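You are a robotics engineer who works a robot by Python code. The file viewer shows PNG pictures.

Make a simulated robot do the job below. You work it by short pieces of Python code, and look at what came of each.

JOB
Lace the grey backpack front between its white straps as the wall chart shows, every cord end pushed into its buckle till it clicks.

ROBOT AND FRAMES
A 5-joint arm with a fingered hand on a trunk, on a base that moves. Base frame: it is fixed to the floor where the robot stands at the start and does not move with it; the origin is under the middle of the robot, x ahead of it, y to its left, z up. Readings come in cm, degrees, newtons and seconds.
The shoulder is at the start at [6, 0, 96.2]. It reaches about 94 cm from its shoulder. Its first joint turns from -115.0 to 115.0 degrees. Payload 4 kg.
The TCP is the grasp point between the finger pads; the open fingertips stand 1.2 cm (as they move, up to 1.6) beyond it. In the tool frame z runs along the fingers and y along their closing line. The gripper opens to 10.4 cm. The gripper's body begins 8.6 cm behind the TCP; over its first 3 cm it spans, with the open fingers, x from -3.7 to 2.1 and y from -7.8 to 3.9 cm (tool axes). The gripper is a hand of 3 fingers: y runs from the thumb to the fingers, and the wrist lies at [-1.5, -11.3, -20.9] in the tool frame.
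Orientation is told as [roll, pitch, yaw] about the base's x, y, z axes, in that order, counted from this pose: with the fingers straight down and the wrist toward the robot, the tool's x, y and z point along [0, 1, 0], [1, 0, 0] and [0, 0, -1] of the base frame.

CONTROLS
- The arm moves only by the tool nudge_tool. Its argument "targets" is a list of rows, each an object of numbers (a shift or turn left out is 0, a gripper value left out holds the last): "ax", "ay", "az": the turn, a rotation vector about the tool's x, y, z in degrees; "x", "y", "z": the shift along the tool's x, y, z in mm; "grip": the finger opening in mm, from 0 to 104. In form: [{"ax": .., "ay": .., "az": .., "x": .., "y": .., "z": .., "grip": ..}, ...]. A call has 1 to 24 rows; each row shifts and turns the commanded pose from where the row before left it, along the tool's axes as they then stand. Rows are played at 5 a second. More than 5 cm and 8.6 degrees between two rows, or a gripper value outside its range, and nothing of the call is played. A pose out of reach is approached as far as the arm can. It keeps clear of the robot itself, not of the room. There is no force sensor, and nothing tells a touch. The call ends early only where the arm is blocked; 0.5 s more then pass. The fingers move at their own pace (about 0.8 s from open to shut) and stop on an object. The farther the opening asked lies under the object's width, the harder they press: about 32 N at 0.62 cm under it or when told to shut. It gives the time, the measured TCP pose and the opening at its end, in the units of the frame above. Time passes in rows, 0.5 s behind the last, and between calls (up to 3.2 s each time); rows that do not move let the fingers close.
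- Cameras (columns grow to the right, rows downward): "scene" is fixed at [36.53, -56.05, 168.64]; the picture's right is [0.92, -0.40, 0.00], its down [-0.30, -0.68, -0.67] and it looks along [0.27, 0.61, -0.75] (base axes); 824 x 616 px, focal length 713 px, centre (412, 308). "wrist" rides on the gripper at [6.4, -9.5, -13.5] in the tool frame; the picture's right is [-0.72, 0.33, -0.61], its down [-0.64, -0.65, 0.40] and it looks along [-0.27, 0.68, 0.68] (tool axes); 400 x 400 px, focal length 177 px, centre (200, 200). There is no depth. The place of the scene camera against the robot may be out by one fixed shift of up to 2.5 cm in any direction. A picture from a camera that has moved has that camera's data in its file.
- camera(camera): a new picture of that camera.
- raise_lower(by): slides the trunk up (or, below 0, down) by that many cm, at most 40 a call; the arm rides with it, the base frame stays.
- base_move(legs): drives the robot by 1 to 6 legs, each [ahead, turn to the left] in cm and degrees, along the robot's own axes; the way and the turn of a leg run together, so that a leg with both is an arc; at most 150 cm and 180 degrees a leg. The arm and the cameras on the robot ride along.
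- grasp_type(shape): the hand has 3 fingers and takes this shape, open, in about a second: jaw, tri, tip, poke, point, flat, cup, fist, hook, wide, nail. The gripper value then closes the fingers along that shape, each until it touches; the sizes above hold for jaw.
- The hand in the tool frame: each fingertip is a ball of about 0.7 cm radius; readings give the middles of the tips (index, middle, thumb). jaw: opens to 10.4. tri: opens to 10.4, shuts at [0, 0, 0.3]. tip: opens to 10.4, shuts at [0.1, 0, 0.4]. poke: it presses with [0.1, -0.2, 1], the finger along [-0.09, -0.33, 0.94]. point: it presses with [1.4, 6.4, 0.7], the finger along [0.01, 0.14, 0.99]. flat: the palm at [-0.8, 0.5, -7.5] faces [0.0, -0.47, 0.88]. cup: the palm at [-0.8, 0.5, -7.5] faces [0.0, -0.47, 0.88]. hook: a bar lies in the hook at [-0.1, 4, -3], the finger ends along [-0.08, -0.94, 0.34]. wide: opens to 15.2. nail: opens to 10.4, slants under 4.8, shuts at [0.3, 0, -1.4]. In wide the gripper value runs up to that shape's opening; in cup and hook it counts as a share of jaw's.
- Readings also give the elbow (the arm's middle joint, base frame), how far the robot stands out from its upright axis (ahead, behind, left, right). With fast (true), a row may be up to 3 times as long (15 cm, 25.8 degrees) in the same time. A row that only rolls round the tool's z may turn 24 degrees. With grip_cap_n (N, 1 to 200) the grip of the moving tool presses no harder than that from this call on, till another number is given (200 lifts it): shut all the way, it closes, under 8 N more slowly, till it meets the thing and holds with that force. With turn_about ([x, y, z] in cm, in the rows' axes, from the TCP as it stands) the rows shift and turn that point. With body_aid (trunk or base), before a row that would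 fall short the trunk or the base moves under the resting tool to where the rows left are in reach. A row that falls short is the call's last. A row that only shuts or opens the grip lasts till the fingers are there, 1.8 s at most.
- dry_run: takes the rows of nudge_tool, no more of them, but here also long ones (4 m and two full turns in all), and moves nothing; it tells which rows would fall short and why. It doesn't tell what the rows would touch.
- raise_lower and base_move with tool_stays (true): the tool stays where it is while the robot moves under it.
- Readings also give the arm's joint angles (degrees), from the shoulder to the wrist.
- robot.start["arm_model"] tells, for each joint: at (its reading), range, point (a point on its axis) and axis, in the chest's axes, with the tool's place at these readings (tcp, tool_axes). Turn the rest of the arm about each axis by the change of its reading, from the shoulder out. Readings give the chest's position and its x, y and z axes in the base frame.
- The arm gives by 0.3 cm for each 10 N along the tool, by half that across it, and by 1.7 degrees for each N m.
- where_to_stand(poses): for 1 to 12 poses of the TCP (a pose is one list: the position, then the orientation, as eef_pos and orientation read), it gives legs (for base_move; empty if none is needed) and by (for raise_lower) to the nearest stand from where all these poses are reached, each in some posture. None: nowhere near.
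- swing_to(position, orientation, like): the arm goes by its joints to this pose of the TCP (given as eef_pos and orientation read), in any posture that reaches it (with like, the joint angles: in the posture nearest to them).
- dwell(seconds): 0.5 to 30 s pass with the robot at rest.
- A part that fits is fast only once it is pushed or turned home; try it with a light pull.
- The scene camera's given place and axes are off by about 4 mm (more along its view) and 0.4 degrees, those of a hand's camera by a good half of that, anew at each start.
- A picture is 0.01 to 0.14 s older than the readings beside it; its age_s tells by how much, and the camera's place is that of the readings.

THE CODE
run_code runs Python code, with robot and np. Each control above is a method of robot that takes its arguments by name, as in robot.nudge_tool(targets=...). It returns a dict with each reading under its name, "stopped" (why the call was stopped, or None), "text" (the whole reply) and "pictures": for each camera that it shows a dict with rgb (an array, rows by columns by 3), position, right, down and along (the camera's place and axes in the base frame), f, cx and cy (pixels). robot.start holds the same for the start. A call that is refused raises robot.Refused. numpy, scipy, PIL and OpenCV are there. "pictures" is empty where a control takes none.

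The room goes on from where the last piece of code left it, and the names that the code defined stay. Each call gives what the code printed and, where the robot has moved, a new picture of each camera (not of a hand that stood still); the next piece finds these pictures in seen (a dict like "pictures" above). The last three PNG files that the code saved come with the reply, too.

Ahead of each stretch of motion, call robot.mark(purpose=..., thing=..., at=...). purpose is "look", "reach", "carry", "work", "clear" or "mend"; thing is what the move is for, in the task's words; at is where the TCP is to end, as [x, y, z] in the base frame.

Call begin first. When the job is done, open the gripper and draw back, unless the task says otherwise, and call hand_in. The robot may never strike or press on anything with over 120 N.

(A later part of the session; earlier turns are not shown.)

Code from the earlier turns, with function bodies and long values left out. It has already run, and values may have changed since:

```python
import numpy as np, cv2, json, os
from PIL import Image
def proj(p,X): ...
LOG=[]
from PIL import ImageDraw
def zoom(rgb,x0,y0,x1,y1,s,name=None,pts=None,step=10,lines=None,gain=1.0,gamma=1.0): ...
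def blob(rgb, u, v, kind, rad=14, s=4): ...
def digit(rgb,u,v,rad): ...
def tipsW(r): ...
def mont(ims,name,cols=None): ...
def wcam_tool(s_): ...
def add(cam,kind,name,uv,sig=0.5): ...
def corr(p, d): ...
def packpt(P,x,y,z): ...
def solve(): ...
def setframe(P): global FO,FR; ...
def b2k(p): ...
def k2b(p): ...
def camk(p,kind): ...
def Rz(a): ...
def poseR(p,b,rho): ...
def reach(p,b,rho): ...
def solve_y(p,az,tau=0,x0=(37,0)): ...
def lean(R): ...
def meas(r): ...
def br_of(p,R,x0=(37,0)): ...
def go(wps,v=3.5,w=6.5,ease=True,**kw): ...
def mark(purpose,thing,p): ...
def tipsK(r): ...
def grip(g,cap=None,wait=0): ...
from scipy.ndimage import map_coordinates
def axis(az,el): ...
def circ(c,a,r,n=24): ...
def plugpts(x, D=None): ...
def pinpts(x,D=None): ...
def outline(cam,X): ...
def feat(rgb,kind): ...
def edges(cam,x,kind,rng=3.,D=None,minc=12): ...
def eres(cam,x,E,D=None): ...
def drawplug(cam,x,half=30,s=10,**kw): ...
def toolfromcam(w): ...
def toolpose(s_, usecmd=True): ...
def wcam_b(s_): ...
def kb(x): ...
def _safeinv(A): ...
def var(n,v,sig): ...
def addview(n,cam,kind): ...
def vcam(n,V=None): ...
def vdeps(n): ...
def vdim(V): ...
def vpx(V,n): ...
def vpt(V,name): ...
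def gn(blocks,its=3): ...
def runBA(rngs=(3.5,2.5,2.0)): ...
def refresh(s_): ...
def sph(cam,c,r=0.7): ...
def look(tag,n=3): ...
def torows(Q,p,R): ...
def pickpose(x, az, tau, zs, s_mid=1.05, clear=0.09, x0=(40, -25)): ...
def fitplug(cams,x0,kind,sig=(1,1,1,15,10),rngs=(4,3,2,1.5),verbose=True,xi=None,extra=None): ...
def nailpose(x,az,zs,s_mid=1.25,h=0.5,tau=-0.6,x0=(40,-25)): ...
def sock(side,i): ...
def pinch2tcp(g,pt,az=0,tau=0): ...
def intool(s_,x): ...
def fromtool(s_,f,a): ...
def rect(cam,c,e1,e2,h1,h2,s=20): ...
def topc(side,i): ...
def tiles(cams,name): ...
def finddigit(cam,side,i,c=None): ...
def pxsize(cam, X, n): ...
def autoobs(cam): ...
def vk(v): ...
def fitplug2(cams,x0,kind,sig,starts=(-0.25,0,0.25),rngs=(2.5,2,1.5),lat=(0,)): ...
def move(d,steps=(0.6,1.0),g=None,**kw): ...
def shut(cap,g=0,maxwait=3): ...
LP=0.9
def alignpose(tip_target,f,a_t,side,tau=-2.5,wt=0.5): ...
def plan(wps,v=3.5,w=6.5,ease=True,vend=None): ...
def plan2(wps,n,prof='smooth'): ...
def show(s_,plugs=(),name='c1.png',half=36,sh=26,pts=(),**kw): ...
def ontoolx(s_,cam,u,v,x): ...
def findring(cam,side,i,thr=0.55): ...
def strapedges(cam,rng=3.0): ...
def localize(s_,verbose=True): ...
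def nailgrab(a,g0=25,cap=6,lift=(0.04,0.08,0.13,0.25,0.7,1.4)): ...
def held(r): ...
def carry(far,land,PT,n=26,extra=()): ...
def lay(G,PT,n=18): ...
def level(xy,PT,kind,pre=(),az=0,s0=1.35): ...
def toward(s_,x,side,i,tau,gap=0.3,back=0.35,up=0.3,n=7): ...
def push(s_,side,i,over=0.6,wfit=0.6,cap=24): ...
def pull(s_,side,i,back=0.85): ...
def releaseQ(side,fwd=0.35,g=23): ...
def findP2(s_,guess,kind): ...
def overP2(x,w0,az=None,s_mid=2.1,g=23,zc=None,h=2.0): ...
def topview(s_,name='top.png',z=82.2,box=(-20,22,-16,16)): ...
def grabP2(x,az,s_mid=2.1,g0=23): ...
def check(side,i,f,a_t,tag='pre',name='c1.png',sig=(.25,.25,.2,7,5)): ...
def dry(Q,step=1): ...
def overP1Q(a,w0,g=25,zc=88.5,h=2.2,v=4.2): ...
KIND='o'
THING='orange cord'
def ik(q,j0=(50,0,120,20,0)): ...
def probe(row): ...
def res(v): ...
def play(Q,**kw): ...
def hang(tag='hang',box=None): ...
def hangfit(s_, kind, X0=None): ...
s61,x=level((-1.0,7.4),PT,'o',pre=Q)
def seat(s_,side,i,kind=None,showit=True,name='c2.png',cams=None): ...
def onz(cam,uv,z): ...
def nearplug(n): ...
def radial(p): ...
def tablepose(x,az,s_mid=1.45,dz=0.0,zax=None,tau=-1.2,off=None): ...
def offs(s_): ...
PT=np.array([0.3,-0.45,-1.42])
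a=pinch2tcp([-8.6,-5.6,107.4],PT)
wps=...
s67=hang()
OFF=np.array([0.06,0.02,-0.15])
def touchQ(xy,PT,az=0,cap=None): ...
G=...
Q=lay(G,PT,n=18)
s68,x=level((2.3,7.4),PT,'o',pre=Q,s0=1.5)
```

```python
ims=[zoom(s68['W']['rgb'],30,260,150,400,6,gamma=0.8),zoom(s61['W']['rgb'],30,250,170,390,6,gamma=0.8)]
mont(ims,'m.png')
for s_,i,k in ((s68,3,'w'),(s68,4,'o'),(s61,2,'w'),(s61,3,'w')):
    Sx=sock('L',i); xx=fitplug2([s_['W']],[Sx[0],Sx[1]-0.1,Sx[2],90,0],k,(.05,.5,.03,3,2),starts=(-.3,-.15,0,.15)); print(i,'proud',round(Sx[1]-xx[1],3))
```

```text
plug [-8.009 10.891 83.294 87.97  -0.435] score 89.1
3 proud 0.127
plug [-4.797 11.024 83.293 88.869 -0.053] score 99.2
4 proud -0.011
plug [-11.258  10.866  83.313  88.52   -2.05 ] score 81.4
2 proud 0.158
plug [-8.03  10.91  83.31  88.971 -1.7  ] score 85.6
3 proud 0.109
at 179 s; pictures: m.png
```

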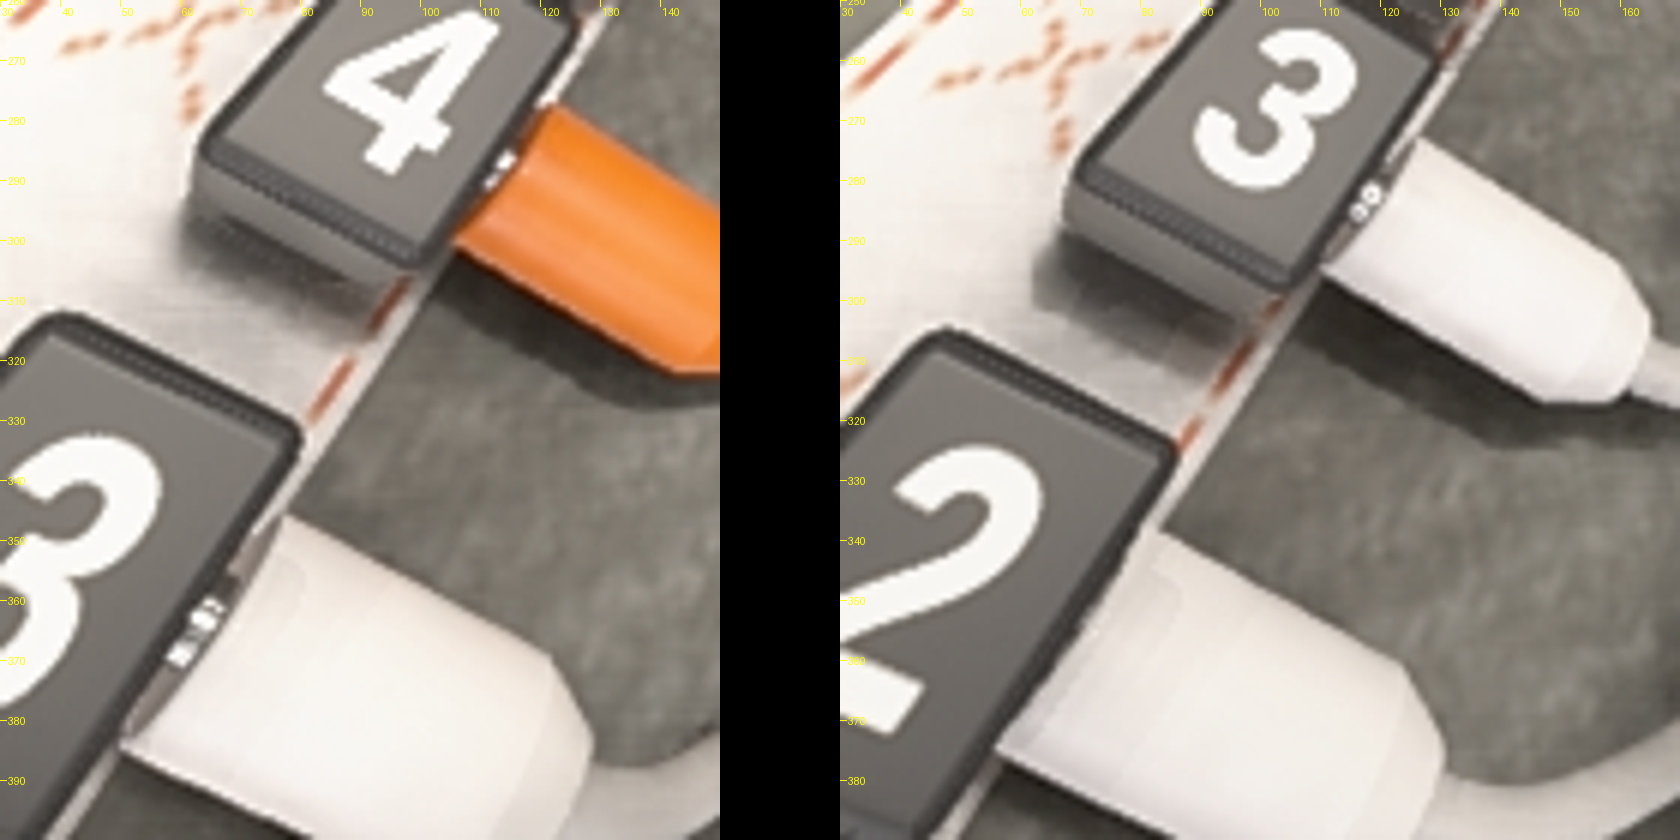

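```python
for k,l in enumerate(LOG): 
    if k>=len(LOG)-62: print(k,l['tag'],l['r']['time_s'] if 'time_s' in l['r'] else None, np.round(l['p'],2) if 'p' in l else None, np.round(l['cmd'][0],2) if 'cmd' in l else None, round(l.get('proud',9),2), round(l.get('force',0),1))
```

```text
15 lift2 24.3 [ 6.06 41.51 99.02] [ 6.  41.5 99. ] 9 0
16 hang 32.3 [  1.65  -7.06 107.08] [  1.57  -6.96 107.04] 9 0
17 hang2 32.3 [  1.65  -7.05 107.08] [  1.57  -6.96 107.04] 9 0
18 laid 38.4 [-10.81   6.93  83.38] [-10.83   7.02  83.48] 9 0
19 touch 39.8 [-10.82   7.31  81.09] [-10.88   7.33  80.84] 9 0
20 preL2 41.2 [-10.73   8.35  81.78] [-10.77   8.41  81.86] 9 0
21 preL2b 42.1 [-10.68   8.66  82.1 ] [-10.72   8.71  82.13] 9 0
22 inL2 43.6 [-10.81   9.82  82.1 ] [-10.75   9.96  82.11] 9 0
23 inL2b 45.1 [-10.88  10.34  82.13] [-10.75  10.51  82.11] 9 0
24 pullL2 46.7 [-10.84  10.08  82.16] [-10.68   9.91  82.11] 9 0
25 afterL2 51.1 [-8.42  5.45 87.37] [-8.5  5.5 87.5] 9 0
26 overP2 53.0 [ 0.96 -8.29 84.67] [ 0.91 -8.22 84.76] 9 0
27 shutP2 55.6 [ 0.87 -8.07 82.98] [ 0.86 -8.   82.68] 9 0
28 liftP2 57.1 [ 1.   -8.   83.81] [ 0.86 -7.9  83.93] 9 0
29 preR4 59.0 [-4.64 -8.18 84.18] [-4.75 -8.15 84.21] 9 0
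30 midR4 60.0 [-4.77 -9.03 84.17] [-4.82 -9.   84.21] 9 0
31 inR4 61.5 [-4.79 -9.77 84.16] [-4.82 -9.8  84.21] 9 0
32 overP2b 62.6 [-4.93 -8.3  84.2 ] [-4.96 -8.25 84.23] 9 0
33 shutP2b 65.0 [-4.81 -8.33 83.03] [-4.82 -8.29 82.91] 9 0
34 nailP2 70.2 [-4.78 -8.35 84.22] [-4.82 -8.29 84.31] 9 0
35 shutP2c 71.8 [-4.7  -8.43 81.01] [-4.8  -8.39 80.92] 9 0
36 sqP2c 73.0 [-4.75 -8.41 80.99] [-4.8  -8.33 81.04] 9 0
37 preR4c 74.1 [-4.74 -8.37 81.89] [-4.78 -8.26 81.98] 9 0
38 midR4c 75.0 [-4.72 -8.9  81.89] [-4.75 -8.91 82.01] 9 0
39 midR4d 75.9 [-4.74 -9.45 81.94] [-4.75 -9.46 82.05] 9 0
40 homeR4 76.7 [-4.7  -9.71 81.99] [-4.75 -9.91 82.05] 9 0
41 pullR4 77.7 [-4.74 -9.19 81.98] [-4.75 -8.86 82.05] 9 0
42 overW3 83.6 [-16.79  33.96  81.71] [-16.82  34.    81.77] 9 0
43 gotW3 87.0 [-16.86  33.98  80.94] [-16.91  34.03  80.97] 9 0
44 laid2 97.4 [-3.98  7.04 83.03] [-4.1   7.12 83.16] 9 0
45 drag 99.9 [ 6.54  8.79 91.06] [ 6.5   8.83 91.06] 9 0
46 drag2 102.5 [13.55  7.15 91.02] [13.5   7.19 91.06] 9 0
47 level 107.9 [-4.01  7.15 81.01] [-4.07  7.23 81.09] 9 0
48 preL3 109.8 [-8.    8.37 81.83] [-8.08  8.43 81.91] 9 0
49 homeL3 111.7 [-8.04  9.87 81.9 ] [-8.07 10.15 81.94] 0.06 14.8
50 pullL3 112.8 [-8.06  9.52 81.89] [-8.07  9.3  81.94] 0.12 18.3
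51 overP2 116.7 [ 3.38 -6.15 82.8 ] [ 3.31 -6.03 82.9 ] 9 0
52 grabP2 119.9 [ 3.53 -6.19 81.01] [ 3.43 -6.04 81.03] 9 0
53 preR5 121.9 [-1.94 -8.44 82.15] [-2.01 -8.3  82.22] 9 0
54 re 121.9 [-1.94 -8.44 82.15] [-2.01 -8.3  82.22] 9 0
55 preR5 123.0 [-1.8  -8.31 81.96] [-1.84 -8.2  81.96] 9 0
56 homeR5 124.7 [-1.82 -9.67 81.81] [-1.82 -9.94 81.88] 0.1 25.4
57 pullR5 125.8 [-1.85 -9.5  81.92] [-1.82 -9.19 81.88] 0.09 13.5
58 overO1 130.6 [-21.73  27.95  81.39] [-21.75  27.98  81.45] 9 0
59 gotO1 134.6 [-21.85  28.12  80.65] [-21.87  28.21  80.65] 9 0
60 short 137.1 None None 9 0
61 hang 141.1 [-15.34  -5.95 105.38] [-15.27  -5.89 105.37] 9 0
62 hang 141.1 [-15.34  -5.95 105.38] [-15.27  -5.89 105.37] 9 0
63 hang 141.1 [-15.38  -5.95 105.42] [-15.27  -5.89 105.37] 9 0
64 hang 141.1 [-15.34  -5.95 105.38] [-15.27  -5.89 105.37] 9 0
65 hang 141.1 [-15.34  -5.95 105.38] [-15.27  -5.89 105.37] 9 0
66 hang 141.1 [-15.38  -5.95 105.42] [-15.27  -5.89 105.37] 9 0
67 level 151.1 [-0.7   7.28 81.07] [-0.82  7.27 81.06] 9 0
68 preL4 153.1 [-4.99  8.38 81.74] [-5.02  8.34 81.96] 9 0
69 homeL4 154.7 [-5.    9.98 82.13] [-5.01 10.07 82.16] 0.24 7.7
70 pullL4 155.6 [-4.99  9.82 82.1 ] [-5.01  9.52 82.16] 0.29 17.7
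71 overO3 161.3 [-6.62 52.15 81.6 ] [-6.75 52.04 81.74] 9 0
72 gotO3 164.9 [-6.64 52.   80.95] [-6.65 51.96 81.03] 9 0
73 hang 171.6 [ -8.06  -5.94 105.85] [ -8.15  -6.04 106.02] 9 0
74 hang 171.6 [ -8.06  -5.94 105.85] [ -8.15  -6.04 106.02] 9 0
75 hang 171.6 [ -8.09  -6.01 105.93] [ -8.15  -6.04 106.02] 9 0
76 level 179.5 [ 2.79  7.24 81.11] [ 2.78  7.21 81.18] 9 0
at 179 s; pictures: none, as the robot has not moved
```

```python
ims=[]
c=proj(LOG[76]['S'],sock('L',3)+[0,-1.5,0]).round()
for k in (23,24,25,42,49,50,51,58,71):
    im=zoom(LOG[k]['S']['rgb'],c[0]-32,c[1]-16,c[0]+30,c[1]+18,8,gamma=0.9); ImageDraw.Draw(im).text((200,250),'%d %s'%(k,LOG[k]['tag']),fill=(255,0,0)); ims.append(np.array(im))
Image.fromarray(np.vstack([np.hstack(ims[i:i+3]) for i in (0,3,6)])).save('m.png')
# axial brightness profiles in the scene picture
def prof(s_,side,i):
    sg=1 if side=='L' else -1; Sx=sock(side,i); ss=np.arange(-4,2,0.05); out=0
    for dx in (-.2,0,.2):
        X=Sx+np.c_[ss*0+dx,sg*ss,ss*0+0.0]; uv=proj(s_['S'],X); out=out+map_coordinates(s_['S']['rgb'].astype(float).max(2),[uv[:,1]-.5,uv[:,0]-.5],order=1)/3
    return ss,out
def front(s_,side,i):
    ss,o=prof(s_,side,i); m=(ss>-0.8)&(ss<1.6); s2,o2=ss[m],o[m]; hi=np.median(o2[:12]); lo=o2.min(); k=np.argmax(o2<(hi+lo)/2); t=(hi+lo)/2
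    return s2[k-1]+(o2[k-1]-t)/(o2[k-1]-o2[k])*0.05
for k in (25,42,43,58,59,71,72,75): print(k,[round(front(LOG[k],'L',i),3) for i in (2,3,4)])
```

```text
25 [np.float64(0.525), np.float64(-0.724), np.float64(-0.235)]
42 [np.float64(0.523), np.float64(1.649), np.float64(1.649)]
43 [np.float64(0.523), np.float64(1.649), np.float64(1.649)]
58 [np.float64(0.447), np.float64(0.317), np.float64(1.649)]
59 [np.float64(0.447), np.float64(0.316), np.float64(1.649)]
71 [np.float64(0.446), np.float64(0.317), np.float64(0.336)]
72 [np.float64(0.447), np.float64(0.317), np.float64(0.337)]
75 [np.float64(0.446), np.float64(0.317), np.float64(0.389)]
at 179 s; pictures: m.png
```

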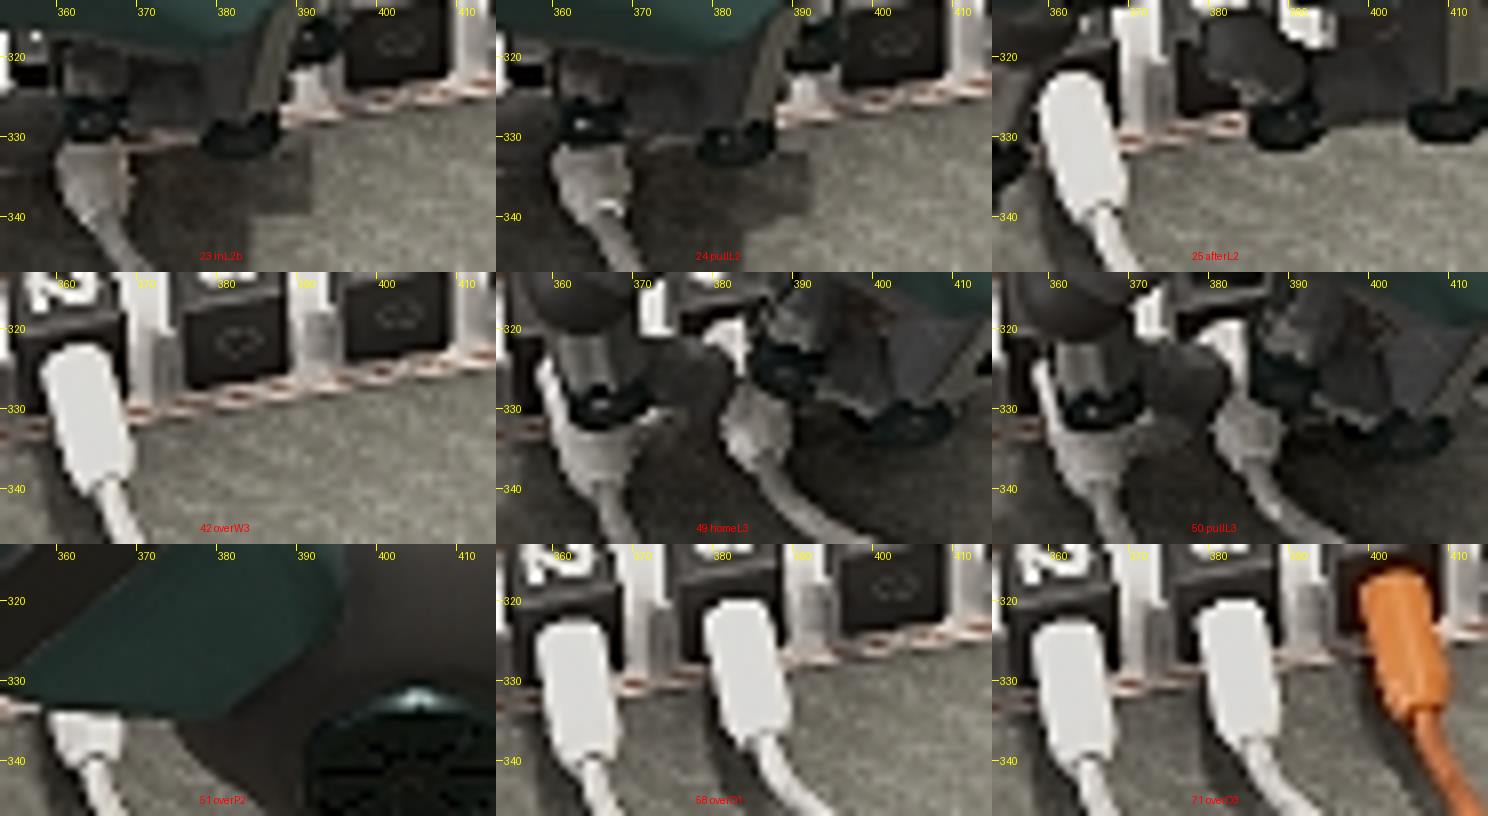

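```python
def shift(a,b,box):
    x0,y0,x1,y1=box; A=a[y0:y1,x0:x1].astype(np.float32).mean(2); B=b[y0:y1,x0:x1].astype(np.float32).mean(2)
    M=np.eye(2,3,dtype=np.float32)
    try: cc,M=cv2.findTransformECC(A,B,M,cv2.MOTION_TRANSLATION,(3,100,1e-6),None,3)
    except Exception: return None
    return np.round(M[:,2],2),round(cc,3)
ref=LOG[42]['scene']['rgb']
for k in (3,10,25,40,41,43,47,49,50,51,55,56,57,58,67,69,70,71,76):
    im=LOG[k]['scene']['rgb']; print(k,LOG[k]['tag'],'R9-10',shift(ref,im,(535,405,600,450)),'L9-10',shift(ref,im,(490,280,540,312)),'chart',shift(ref,im,(620,60,760,300)))
```

```text
3 scene_clear R9-10 (array([-0., -0.], dtype=float32), 1.0) L9-10 (array([0.  , 0.01], dtype=float32), 1.0) chart (array([0., 0.], dtype=float32), 1.0)
10 lift R9-10 (array([-0.01, -0.  ], dtype=float32), 1.0) L9-10 (array([0.  , 0.02], dtype=float32), 1.0) chart (array([-0.,  0.], dtype=float32), 0.999)
25 afterL2 R9-10 (array([-0.01, -0.01], dtype=float32), 1.0) L9-10 (array([-0.,  0.], dtype=float32), 0.999) chart (array([0.01, 0.01], dtype=float32), 0.998)
40 homeR4 R9-10 (array([-0.01, -0.01], dtype=float32), 1.0) L9-10 (array([0.01, 0.  ], dtype=float32), 0.999) chart (array([0.01, 0.01], dtype=float32), 0.997)
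41 pullR4 R9-10 (array([-0.01, -0.01], dtype=float32), 1.0) L9-10 (array([0.01, 0.02], dtype=float32), 0.999) chart (array([0.01, 0.01], dtype=float32), 0.997)
43 gotW3 R9-10 (array([-0.01, -0.01], dtype=float32), 1.0) L9-10 (array([-0.  ,  0.01], dtype=float32), 1.0) chart (array([0., 0.], dtype=float32), 1.0)
47 level R9-10 (array([-0.01, -0.01], dtype=float32), 1.0) L9-10 (array([0.  , 0.03], dtype=float32), 0.999) chart (array([0.  , 0.01], dtype=float32), 0.998)
49 homeL3 R9-10 (array([-0.,  0.], dtype=float32), 1.0) L9-10 (array([-0.  ,  0.02], dtype=float32), 0.999) chart (array([0.  , 0.01], dtype=float32), 0.998)
50 pullL3 R9-10 (array([-0.01, -0.  ], dtype=float32), 1.0) L9-10 (array([-0.01,  0.02], dtype=float32), 0.999) chart (array([0.  , 0.01], dtype=float32), 0.998)
51 overP2 R9-10 (array([-0.01, -0.  ], dtype=float32), 1.0) L9-10 (array([-0.  ,  0.01], dtype=float32), 1.0) chart (array([0.01, 0.01], dtype=float32), 0.997)
55 preR5 R9-10 (array([-0., -0.], dtype=float32), 1.0) L9-10 (array([0., 0.], dtype=float32), 1.0) chart (array([0.01, 0.01], dtype=float32), 0.997)
56 homeR5 R9-10 (array([-0.01, -0.02], dtype=float32), 0.999) L9-10 (array([0.  , 0.03], dtype=float32), 0.999) chart (array([0.01, 0.01], dtype=float32), 0.997)
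57 pullR5 R9-10 (array([-0.  , -0.01], dtype=float32), 1.0) L9-10 (array([0.  , 0.01], dtype=float32), 0.999) chart (array([0.01, 0.01], dtype=float32), 0.997)
58 overO1 R9-10 (array([-0.01, -0.01], dtype=float32), 1.0) L9-10 (array([0.  , 0.01], dtype=float32), 1.0) chart (array([0., 0.], dtype=float32), 1.0)
67 level R9-10 (array([-0.01, -0.01], dtype=float32), 1.0) L9-10 (array([0.01, 0.03], dtype=float32), 0.999) chart (array([0.  , 0.01], dtype=float32), 0.998)
69 homeL4 R9-10 (array([-0.,  0.], dtype=float32), 1.0) L9-10 (array([-0.01,  0.02], dtype=float32), 0.999) chart (array([0.  , 0.01], dtype=float32), 0.998)
70 pullL4 R9-10 (array([-0.,  0.], dtype=float32), 1.0) L9-10 (array([-0.01,  0.02], dtype=float32), 0.999) chart (array([0.  , 0.01], dtype=float32), 0.998)
71 overO3 R9-10 (array([-0.01, -0.01], dtype=float32), 1.0) L9-10 (array([-0.  ,  0.02], dtype=float32), 1.0) chart (array([-0.  ,  0.01], dtype=float32), 0.999)
76 level R9-10 (array([-0.01, -0.  ], dtype=float32), 1.0) L9-10 (array([0.01, 0.01], dtype=float32), 0.999) chart (array([0.  , 0.01], dtype=float32), 0.998)
at 179 s; pictures: none, as the robot has not moved
```

```python
import matplotlib; matplotlib.use('Agg'); import matplotlib.pyplot as plt
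def prof1(s_,side,i,dx=0,cam='S',dz=0):
    sg=1 if side=='L' else -1; Sx=sock(side,i); ss=np.arange(-4,2,0.03)
    X=Sx+np.c_[ss*0+dx,sg*ss,ss*0+dz]; uv=proj(s_[cam],X); return ss,map_coordinates(s_[cam]['rgb'].astype(float)@[.3,.59,.11],[uv[:,1]-.5,uv[:,0]-.5],order=3)
fig,ax=plt.subplots(3,1,figsize=(13,11))
for a_,(i,ks,dx) in zip(ax,((2,(23,24,25,42,47,58,71),0),(3,(49,50,58,71),0.05),(4,(69,70,71,76),0.1))):
    for k in ks: a_.plot(*prof1(LOG[k],'L',i,dx),label='%d %s'%(k,LOG[k]['tag']))
    a_.legend(); a_.grid()
plt.tight_layout(); plt.savefig('m.png',dpi=90); plt.close()
ims=[]
for k,i in ((49,3),(50,3),(69,4),(70,4)):
    s_=LOG[k]; Sx=sock('L',i); c=proj(s_['W'],Sx+[0,-1,0]).round(); x0=np.r_[Sx,90,0]
    ims.append(zoom(s_['W']['rgb'],c[0]-24,c[1]-24,c[0]+24,c[1]+24,9,gamma=0.8,lines=[(outline(s_['W'],plugpts(x0)),(255,0,0))]))
mont(ims,'c1.png')
```

```text
Traceback (most recent call last):
  File "code105", line 1, in <module>
    import matplotlib; matplotlib.use('Agg'); import matplotlib.pyplot as plt
    ^^^^^^^^^^^^^^^^^
ModuleNotFoundError: No module named 'matplotlib'
at 179 s; pictures: none, as the robot has not moved
```

```python
def prof1(s_,side,i,dx=0,cam='S',dz=0):
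    sg=1 if side=='L' else -1; Sx=sock(side,i); ss=np.arange(-4,2,0.03)
    X=Sx+np.c_[ss*0+dx,sg*ss,ss*0+dz]; uv=proj(s_[cam],X); return ss,map_coordinates(s_[cam]['rgb'].astype(float)@[.3,.59,.11],[uv[:,1]-.5,uv[:,0]-.5],order=3)
cols=[(255,0,0),(0,160,0),(0,0,255),(200,0,200),(0,170,170),(200,140,0),(0,0,0)]
def plots(sets,name):
    im=Image.new('RGB',(1300,320*len(sets)),'white'); d=ImageDraw.Draw(im)
    for j,S_ in enumerate(sets):
        for g in np.arange(-4,2.01,0.2): d.line([((g+4)*200+50,j*320+20),((g+4)*200+50,j*320+290)],fill=(220,220,220)); d.text(((g+4)*200+40,j*320+295),'%.1f'%g,fill=(0,0,0))
        for n,(lab,(ss,o)) in enumerate(S_):
            d.line([((a+4)*200+50,j*320+290-b) for a,b in zip(ss,o)],fill=cols[n%7]); d.text((1180,j*320+20+12*n),lab,fill=cols[n%7])
    im.save(name)
plots([[('%d %s'%(k,LOG[k]['tag']),prof1(LOG[k],'L',i,dx)) for k in ks] for i,ks,dx in ((2,(23,24,25,42,47,58,71),0),(3,(49,50,58,71),0.05),(4,(69,70,71,76),0.1))],'m.png')
ims=[]
for k,i in ((49,3),(50,3),(69,4),(70,4)):
    s_=LOG[k]; Sx=sock('L',i); c=proj(s_['W'],Sx+[0,-1,0]).round(); x0=np.r_[Sx,90,0]
    ims.append(zoom(s_['W']['rgb'],c[0]-24,c[1]-24,c[0]+24,c[1]+24,9,gamma=0.8,lines=[(outline(s_['W'],plugpts(x0)),(255,0,0))]))
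mont(ims,'c1.png')
```

```text
at 179 s; pictures: m.png, c1.png
```

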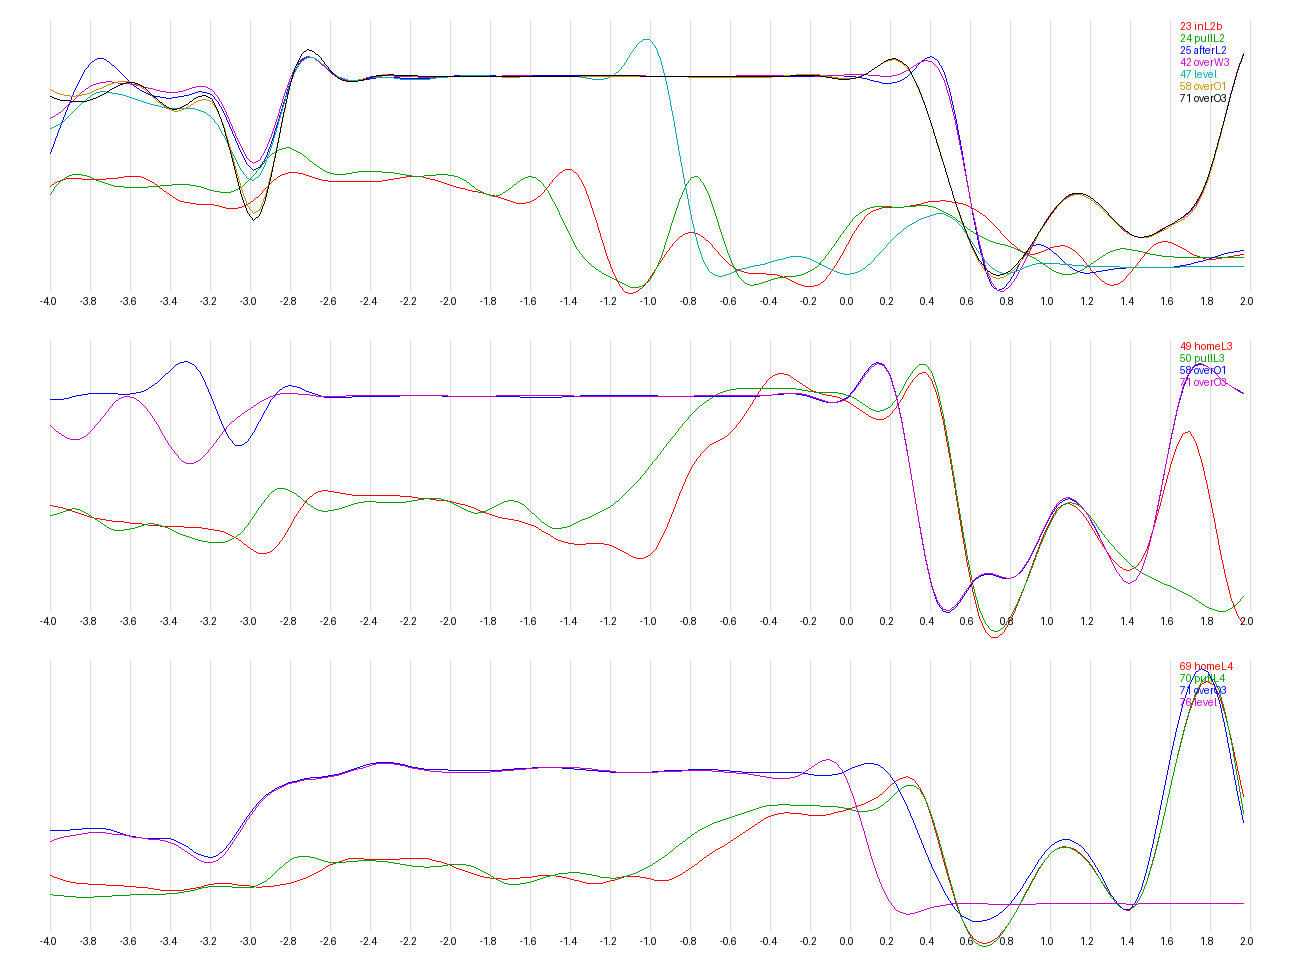

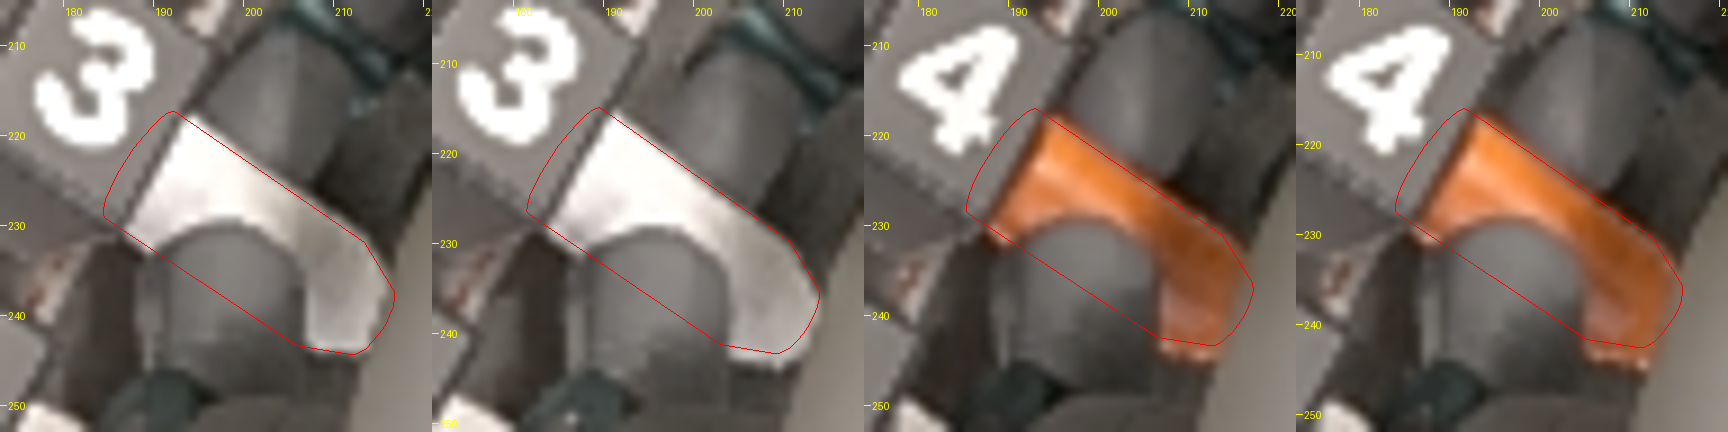

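```python
print(s61['W']['position'],s68['W']['position'])
def strip(s_,side,i,z,sc=60,cam='W'):
    sg=1 if side=='L' else -1; Sx=sock(side,i); ys=np.arange(1.2,-3.8,-1/sc); xs=np.arange(1.3,-1.3,-1/sc)
    Y,X=np.meshgrid(ys,xs); Pn=np.stack([Sx[0]+X,Sx[1]+sg*Y,X*0+z],-1); uv=proj(s_[cam],Pn).astype(np.float32)
    im=cv2.remap(s_[cam]['rgb'],uv[...,0]-.5,uv[...,1]-.5,cv2.INTER_CUBIC); im=cv2.resize(im,None,fx=2,fy=2)
    for y in (0,-2.4,-2.95): c=int((1.2-y)*sc*2); cv2.line(im,(c,0),(c,40),(255,0,0),1); cv2.line(im,(c,im.shape[0]-40),(c,im.shape[0]),(255,0,0),1)
    return im
Image.fromarray(np.vstack([np.hstack([strip(s_,'L',i,z) for z in (83.29,83.9)]) for s_,i in ((s61,2),(s61,3),(s68,3),(s68,4))])).save('m.png')
```

```text
[-10.476  12.245  94.818] [-6.938 12.288 94.852]
at 179 s; pictures: m.png
```

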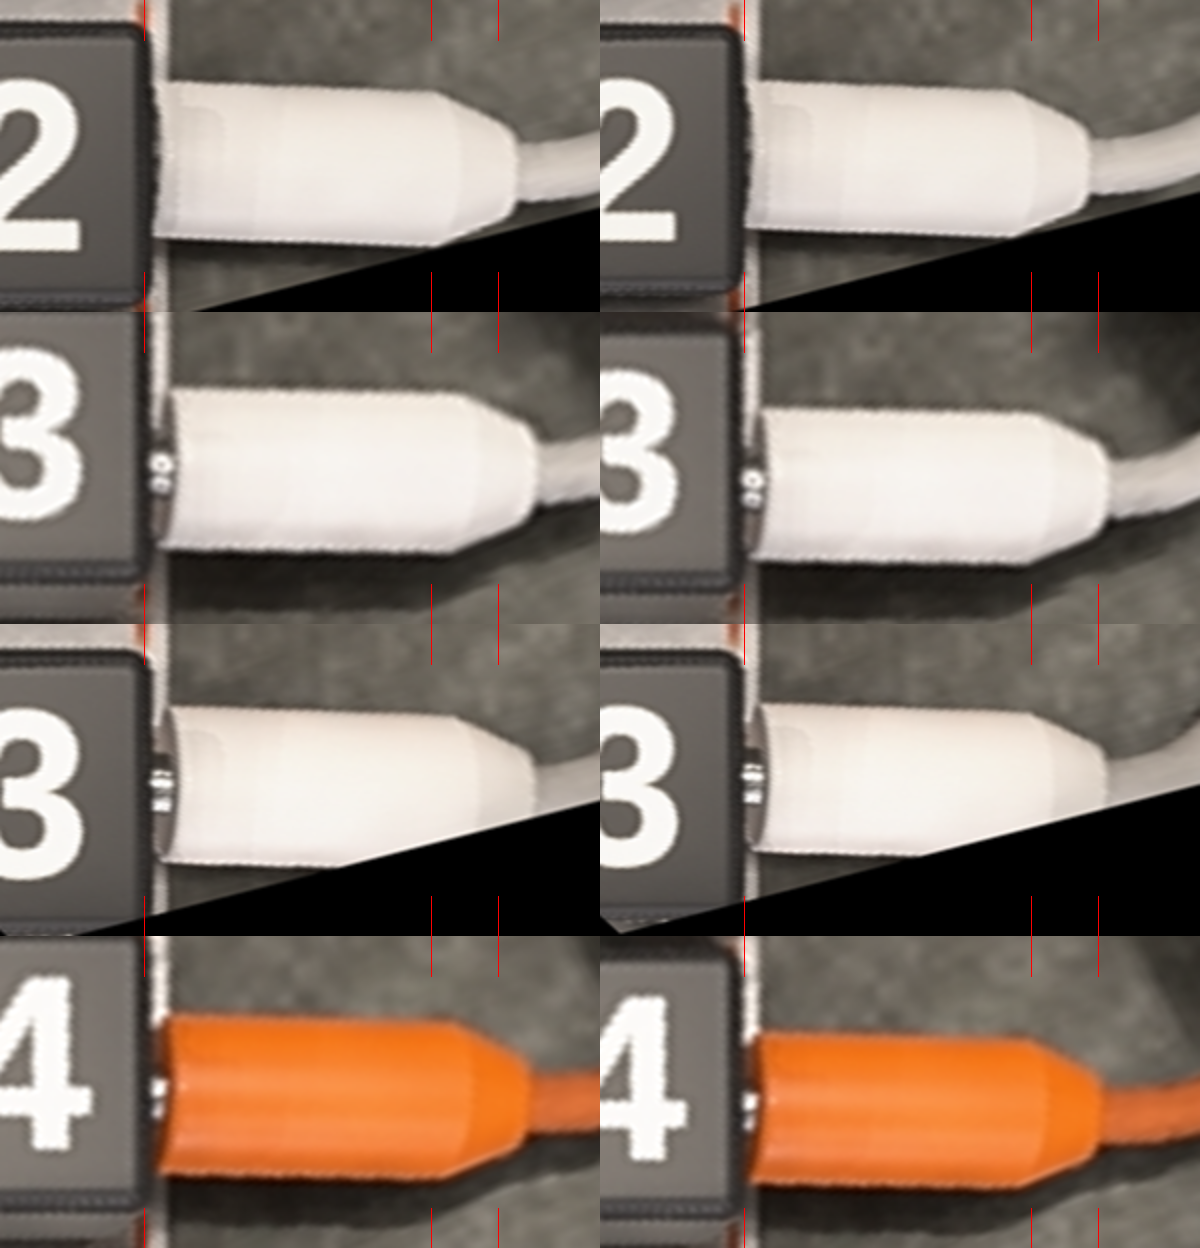

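```python
x68=fitplug2([s68['W'],s68['S']],[2.475,8.914,82.385,92.6,0],'o',(.25,.3,0.04,5,2))
OFF=np.array([0.03,0.03,-0.17])
s69=toward(s68,x68,'L',5,14)
```

```text
plug [ 2.477  8.914 82.381 92.732 -0.063] score 46.7
align: az 90.3 el 0.7 lean 4.4 tau 14.1
t 181.2 cmd [-1.709  8.109 82.138] err [ 0.233  0.105 -0.178] rot err [-0.29   0.027 -0.092] gap 0.44 [[0.28, 0.83, -1.26], [-0.88, -0.24, -5.93], [0.24, -1.44, -1.54]]
loc 11 38 shift [-0.149 -0.08  -0.028] true-cmd [ 0.063 -0.051 -0.164] res 0.07 edge -0.08
plug [-1.562  9.695 83.12  85.901 -0.798] score 57.0
(array([ 1.723, -0.265, -0.98 ]), array([0.996, 0.031, 0.087]), np.float64(4.985285135065944), np.float64(1.8073707590821024))
tip-socket fit [ 0.083 -0.416 -0.186] rigid [ 0.039 -0.382  0.009]
at 181 s; pictures: scene, wrist, c1.png
```

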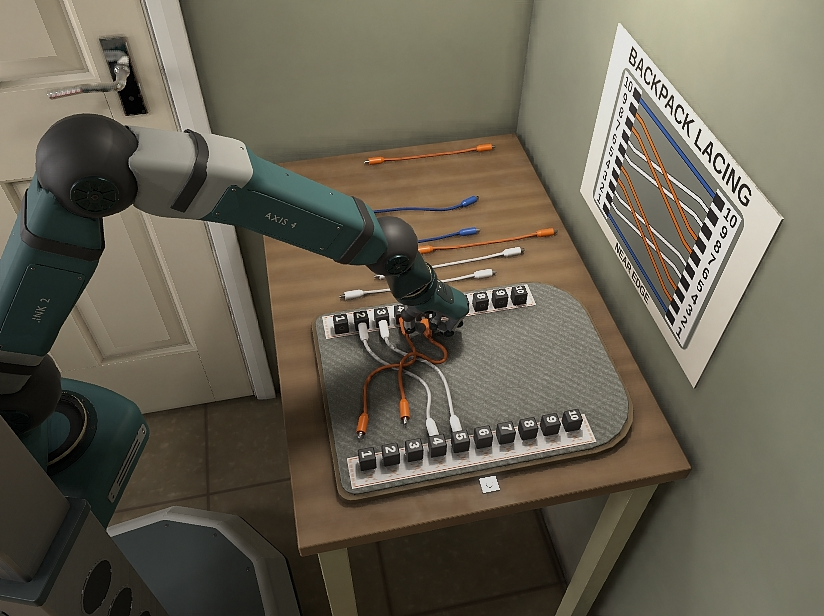

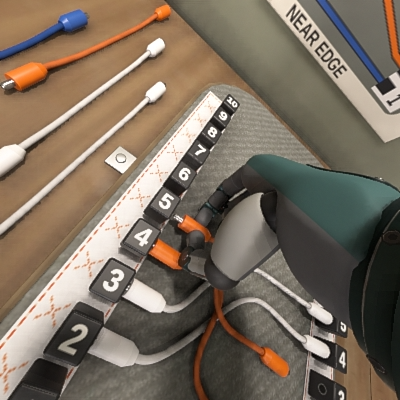

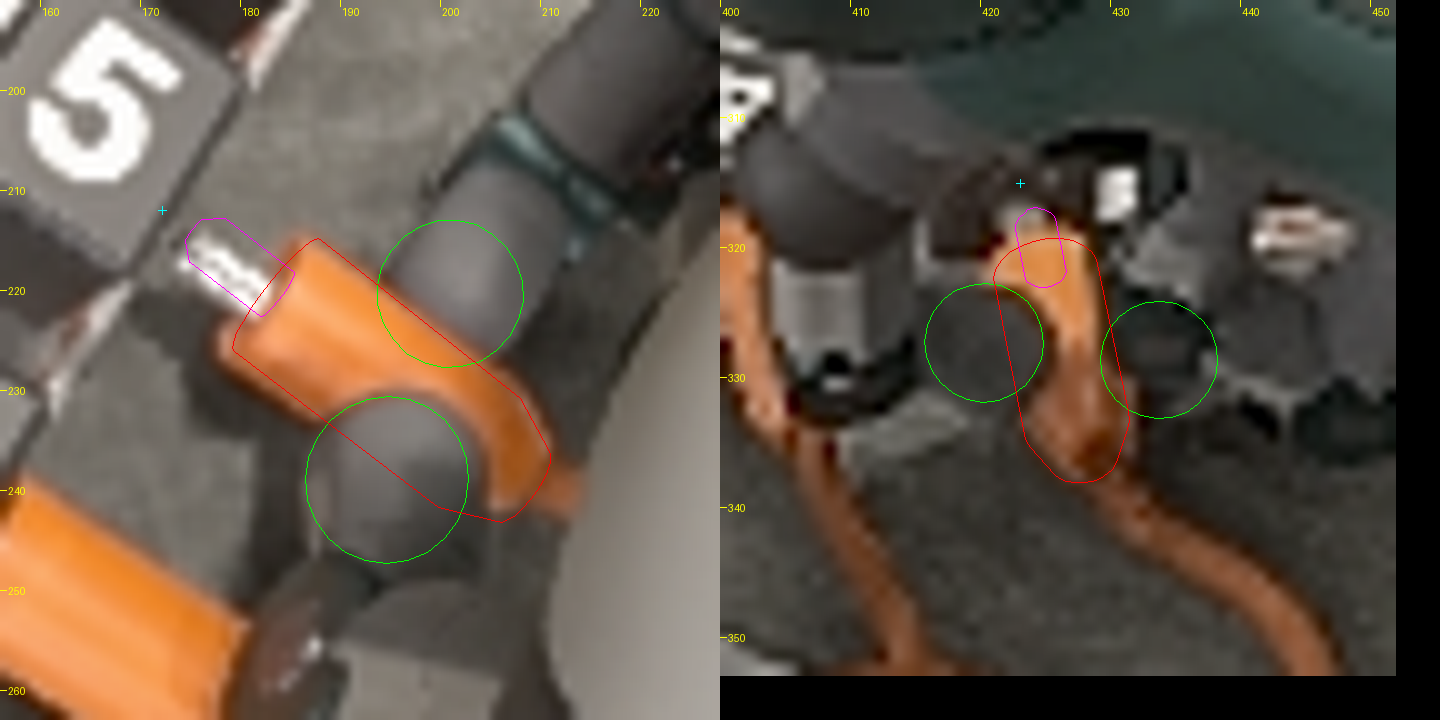

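```python
W=s69['W']; Sx=sock('L',5)
for uv in [(174.3,215.2),(178.6,218.6),(182,221.3)]:
    print(uv,[np.round(onz(W,uv,z)-Sx,2) for z in (83.1,83.3)])
xr=fromtool(s69,*intool(s68,x68)[:2]); print('rigid',xr)
xz=fitplug2([s69['W']],xr,'o',(.25,.25,.02,7,1),lat=(-.2,0,.2)); print(xz[:3]+LP*axis(*xz[3:])-Sx)
show(s69,[xz],pts=[Sx])
```

```text
(174.3, 215.2) [array([-0.06, -0.34, -0.19]), array([-0.14, -0.3 ,  0.01])]
(178.6, 218.6) [array([-0.1 , -0.83, -0.19]), array([-0.17, -0.79,  0.01])]
(182, 221.3) [array([-0.13, -1.22, -0.19]), array([-0.21, -1.17,  0.01])]
rigid [-1.539  9.726 83.29  90.169  0.807]
plug [-1.666  9.745 83.29  90.626  0.802] score 39.3
[-0.095 -0.363  0.009]
at 181 s; pictures: c1.png
```

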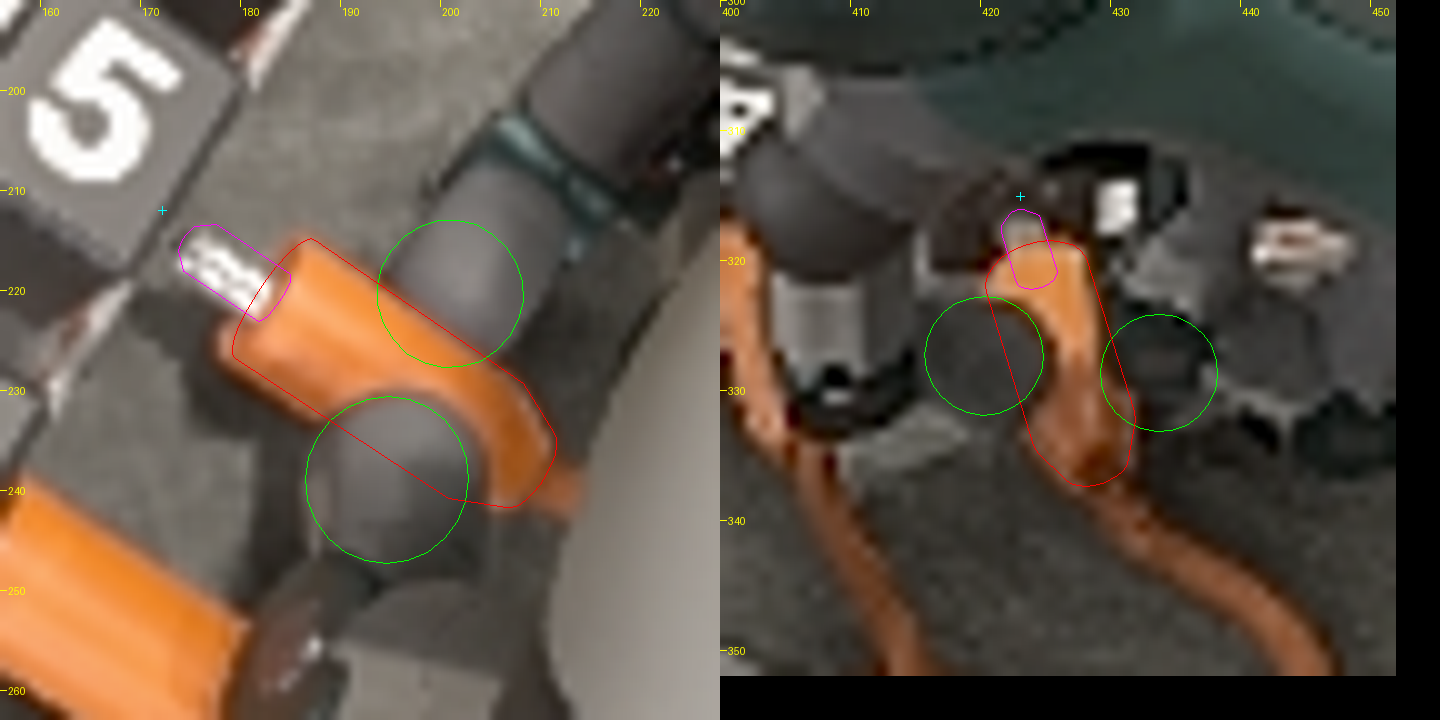

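```python
def check(side,i,f,a_t,tag='pre',name='c1.png',sig=(.25,.25,.05,7,2.5),both=None):
    Sx=sock(side,i); s_=look(tag+side+str(i),4); localize(s_)
    xp=fromtool(s_,f,a_t); both=(side=='R') if both is None else both
    x=fitplug2([s_['W']]+([s_['S']] if both else []),xp,KIND,sig,lat=(-.3,-.15,0,.15,.3),starts=(-.2,0,.2)); print(intool(s_,x))
    e1=x[:3]+LP*axis(*x[3:])-Sx; e2=xp[:3]+LP*axis(*xp[3:])-Sx
    print('tip-socket fit',e1,'rigid',e2); show(s_,[x],pts=[Sx],name=name); s_['e']=(e1,e2); s_['x']=x
    return s_
def wstrip(S_,side,i,name='m.png'):
    Image.fromarray(np.vstack([np.hstack([strip(s_,side,i,83.29),strip(s_,side,i,83.29,cam='S')]) for s_ in S_])).save(name)
s69['x']=xz; e=np.array([-0.12,-0.34,0.0]); s69['e']=(e,e)
s70=push(s69,'L',5); wstrip([s69,s70],'L',5)
```

```text
t 182.8 cmd [-1.589  9.949 82.138] err [ 0.134 -0.294 -0.098] rot err [-0.009  0.182  0.125] gap 0.38 [[0.45, 0.88, -1.27], [-0.88, -0.24, -5.93], [-0.07, -1.27, -1.5]]
loc 10 32 shift [-0.008 -0.056 -0.047] true-cmd [ 0.078 -0.242 -0.106] res 0.08 edge 0.04
plug [-1.503 10.773 83.363 86.635  1.672] score 60.5
PUSH proud 0.23 force 12.7 face-socket [ 0.078 -0.235  0.069]
at 183 s; pictures: scene, wrist, c2.png, m.png
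```

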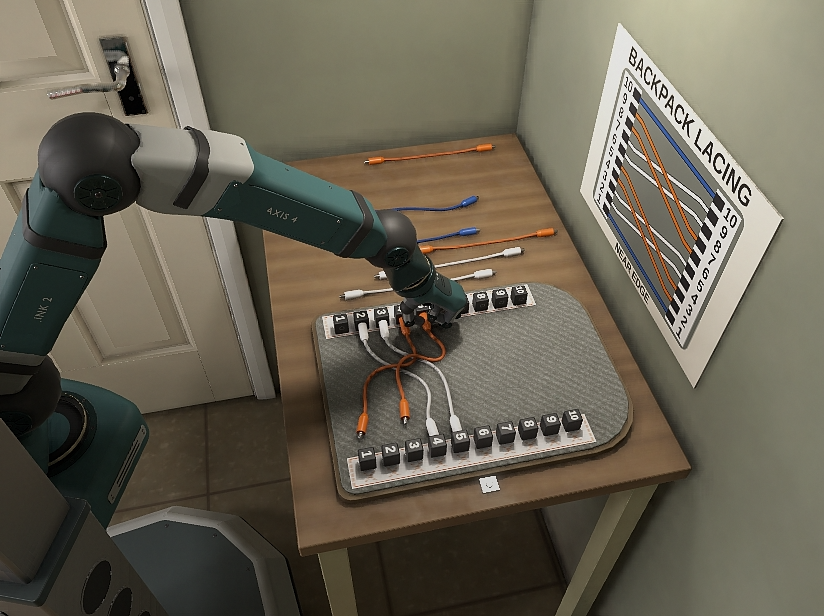

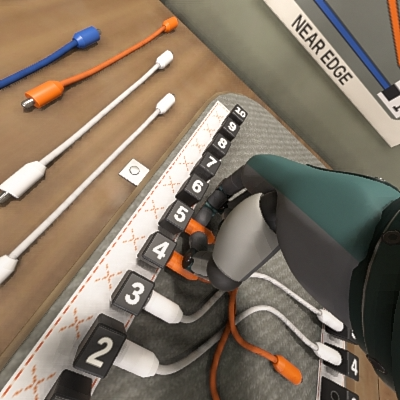

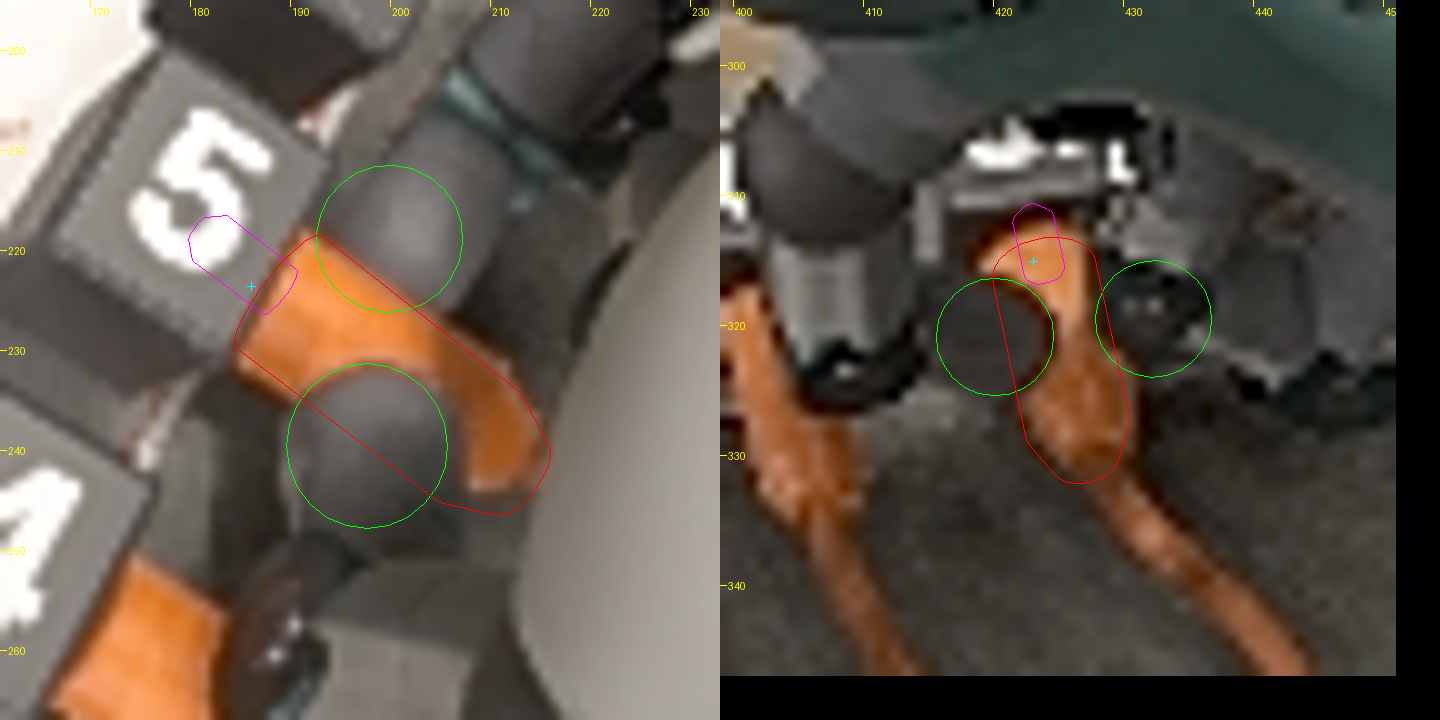

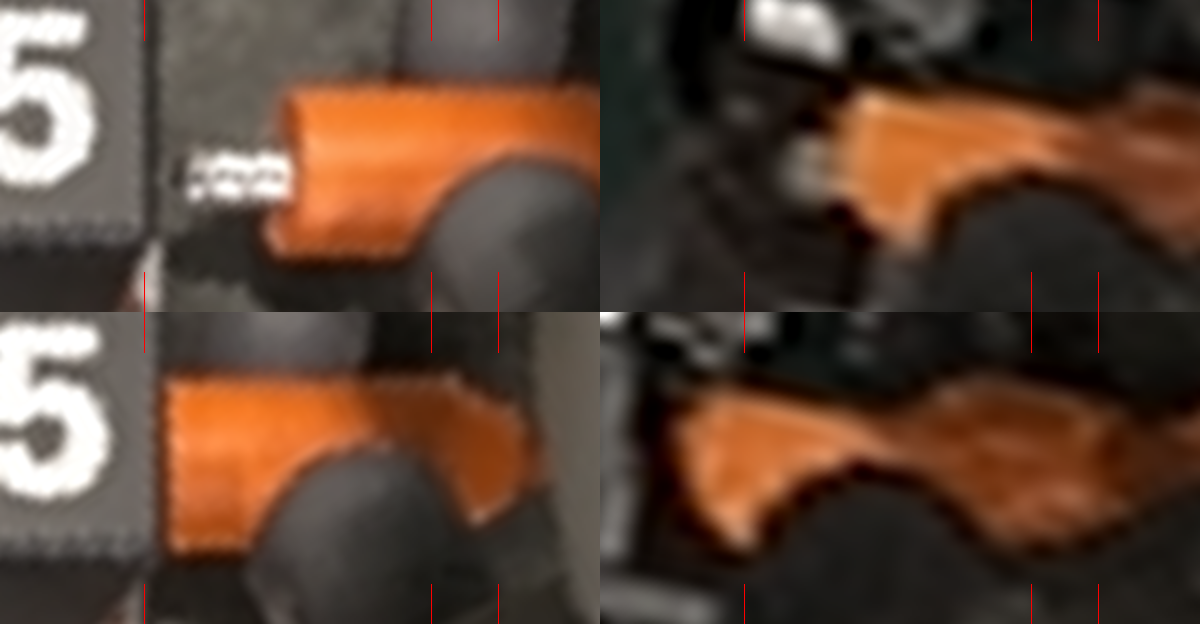

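```python
s71=pull(s70,'L',5,back=0.55); wstrip([s70,s71],'L',5)
```

```text
t 183.8 cmd [-1.589  9.399 82.138] err [ 0.044  0.249 -0.018] rot err [-0.081  0.079 -0.174] gap 0.35 [[0.46, 0.62, -1.26], [-0.88, -0.24, -5.93], [0.04, -1.26, -1.53]]
loc 11 33 shift [ 0.012 -0.014 -0.067] true-cmd [ 0.073  0.248 -0.103] res 0.08 edge 0.04
plug [-1.496 10.765 83.37  86.058  1.842] score 61.2
PULL proud 0.24 force 19.9
at 184 s; pictures: scene, wrist, c1.png, m.png
```

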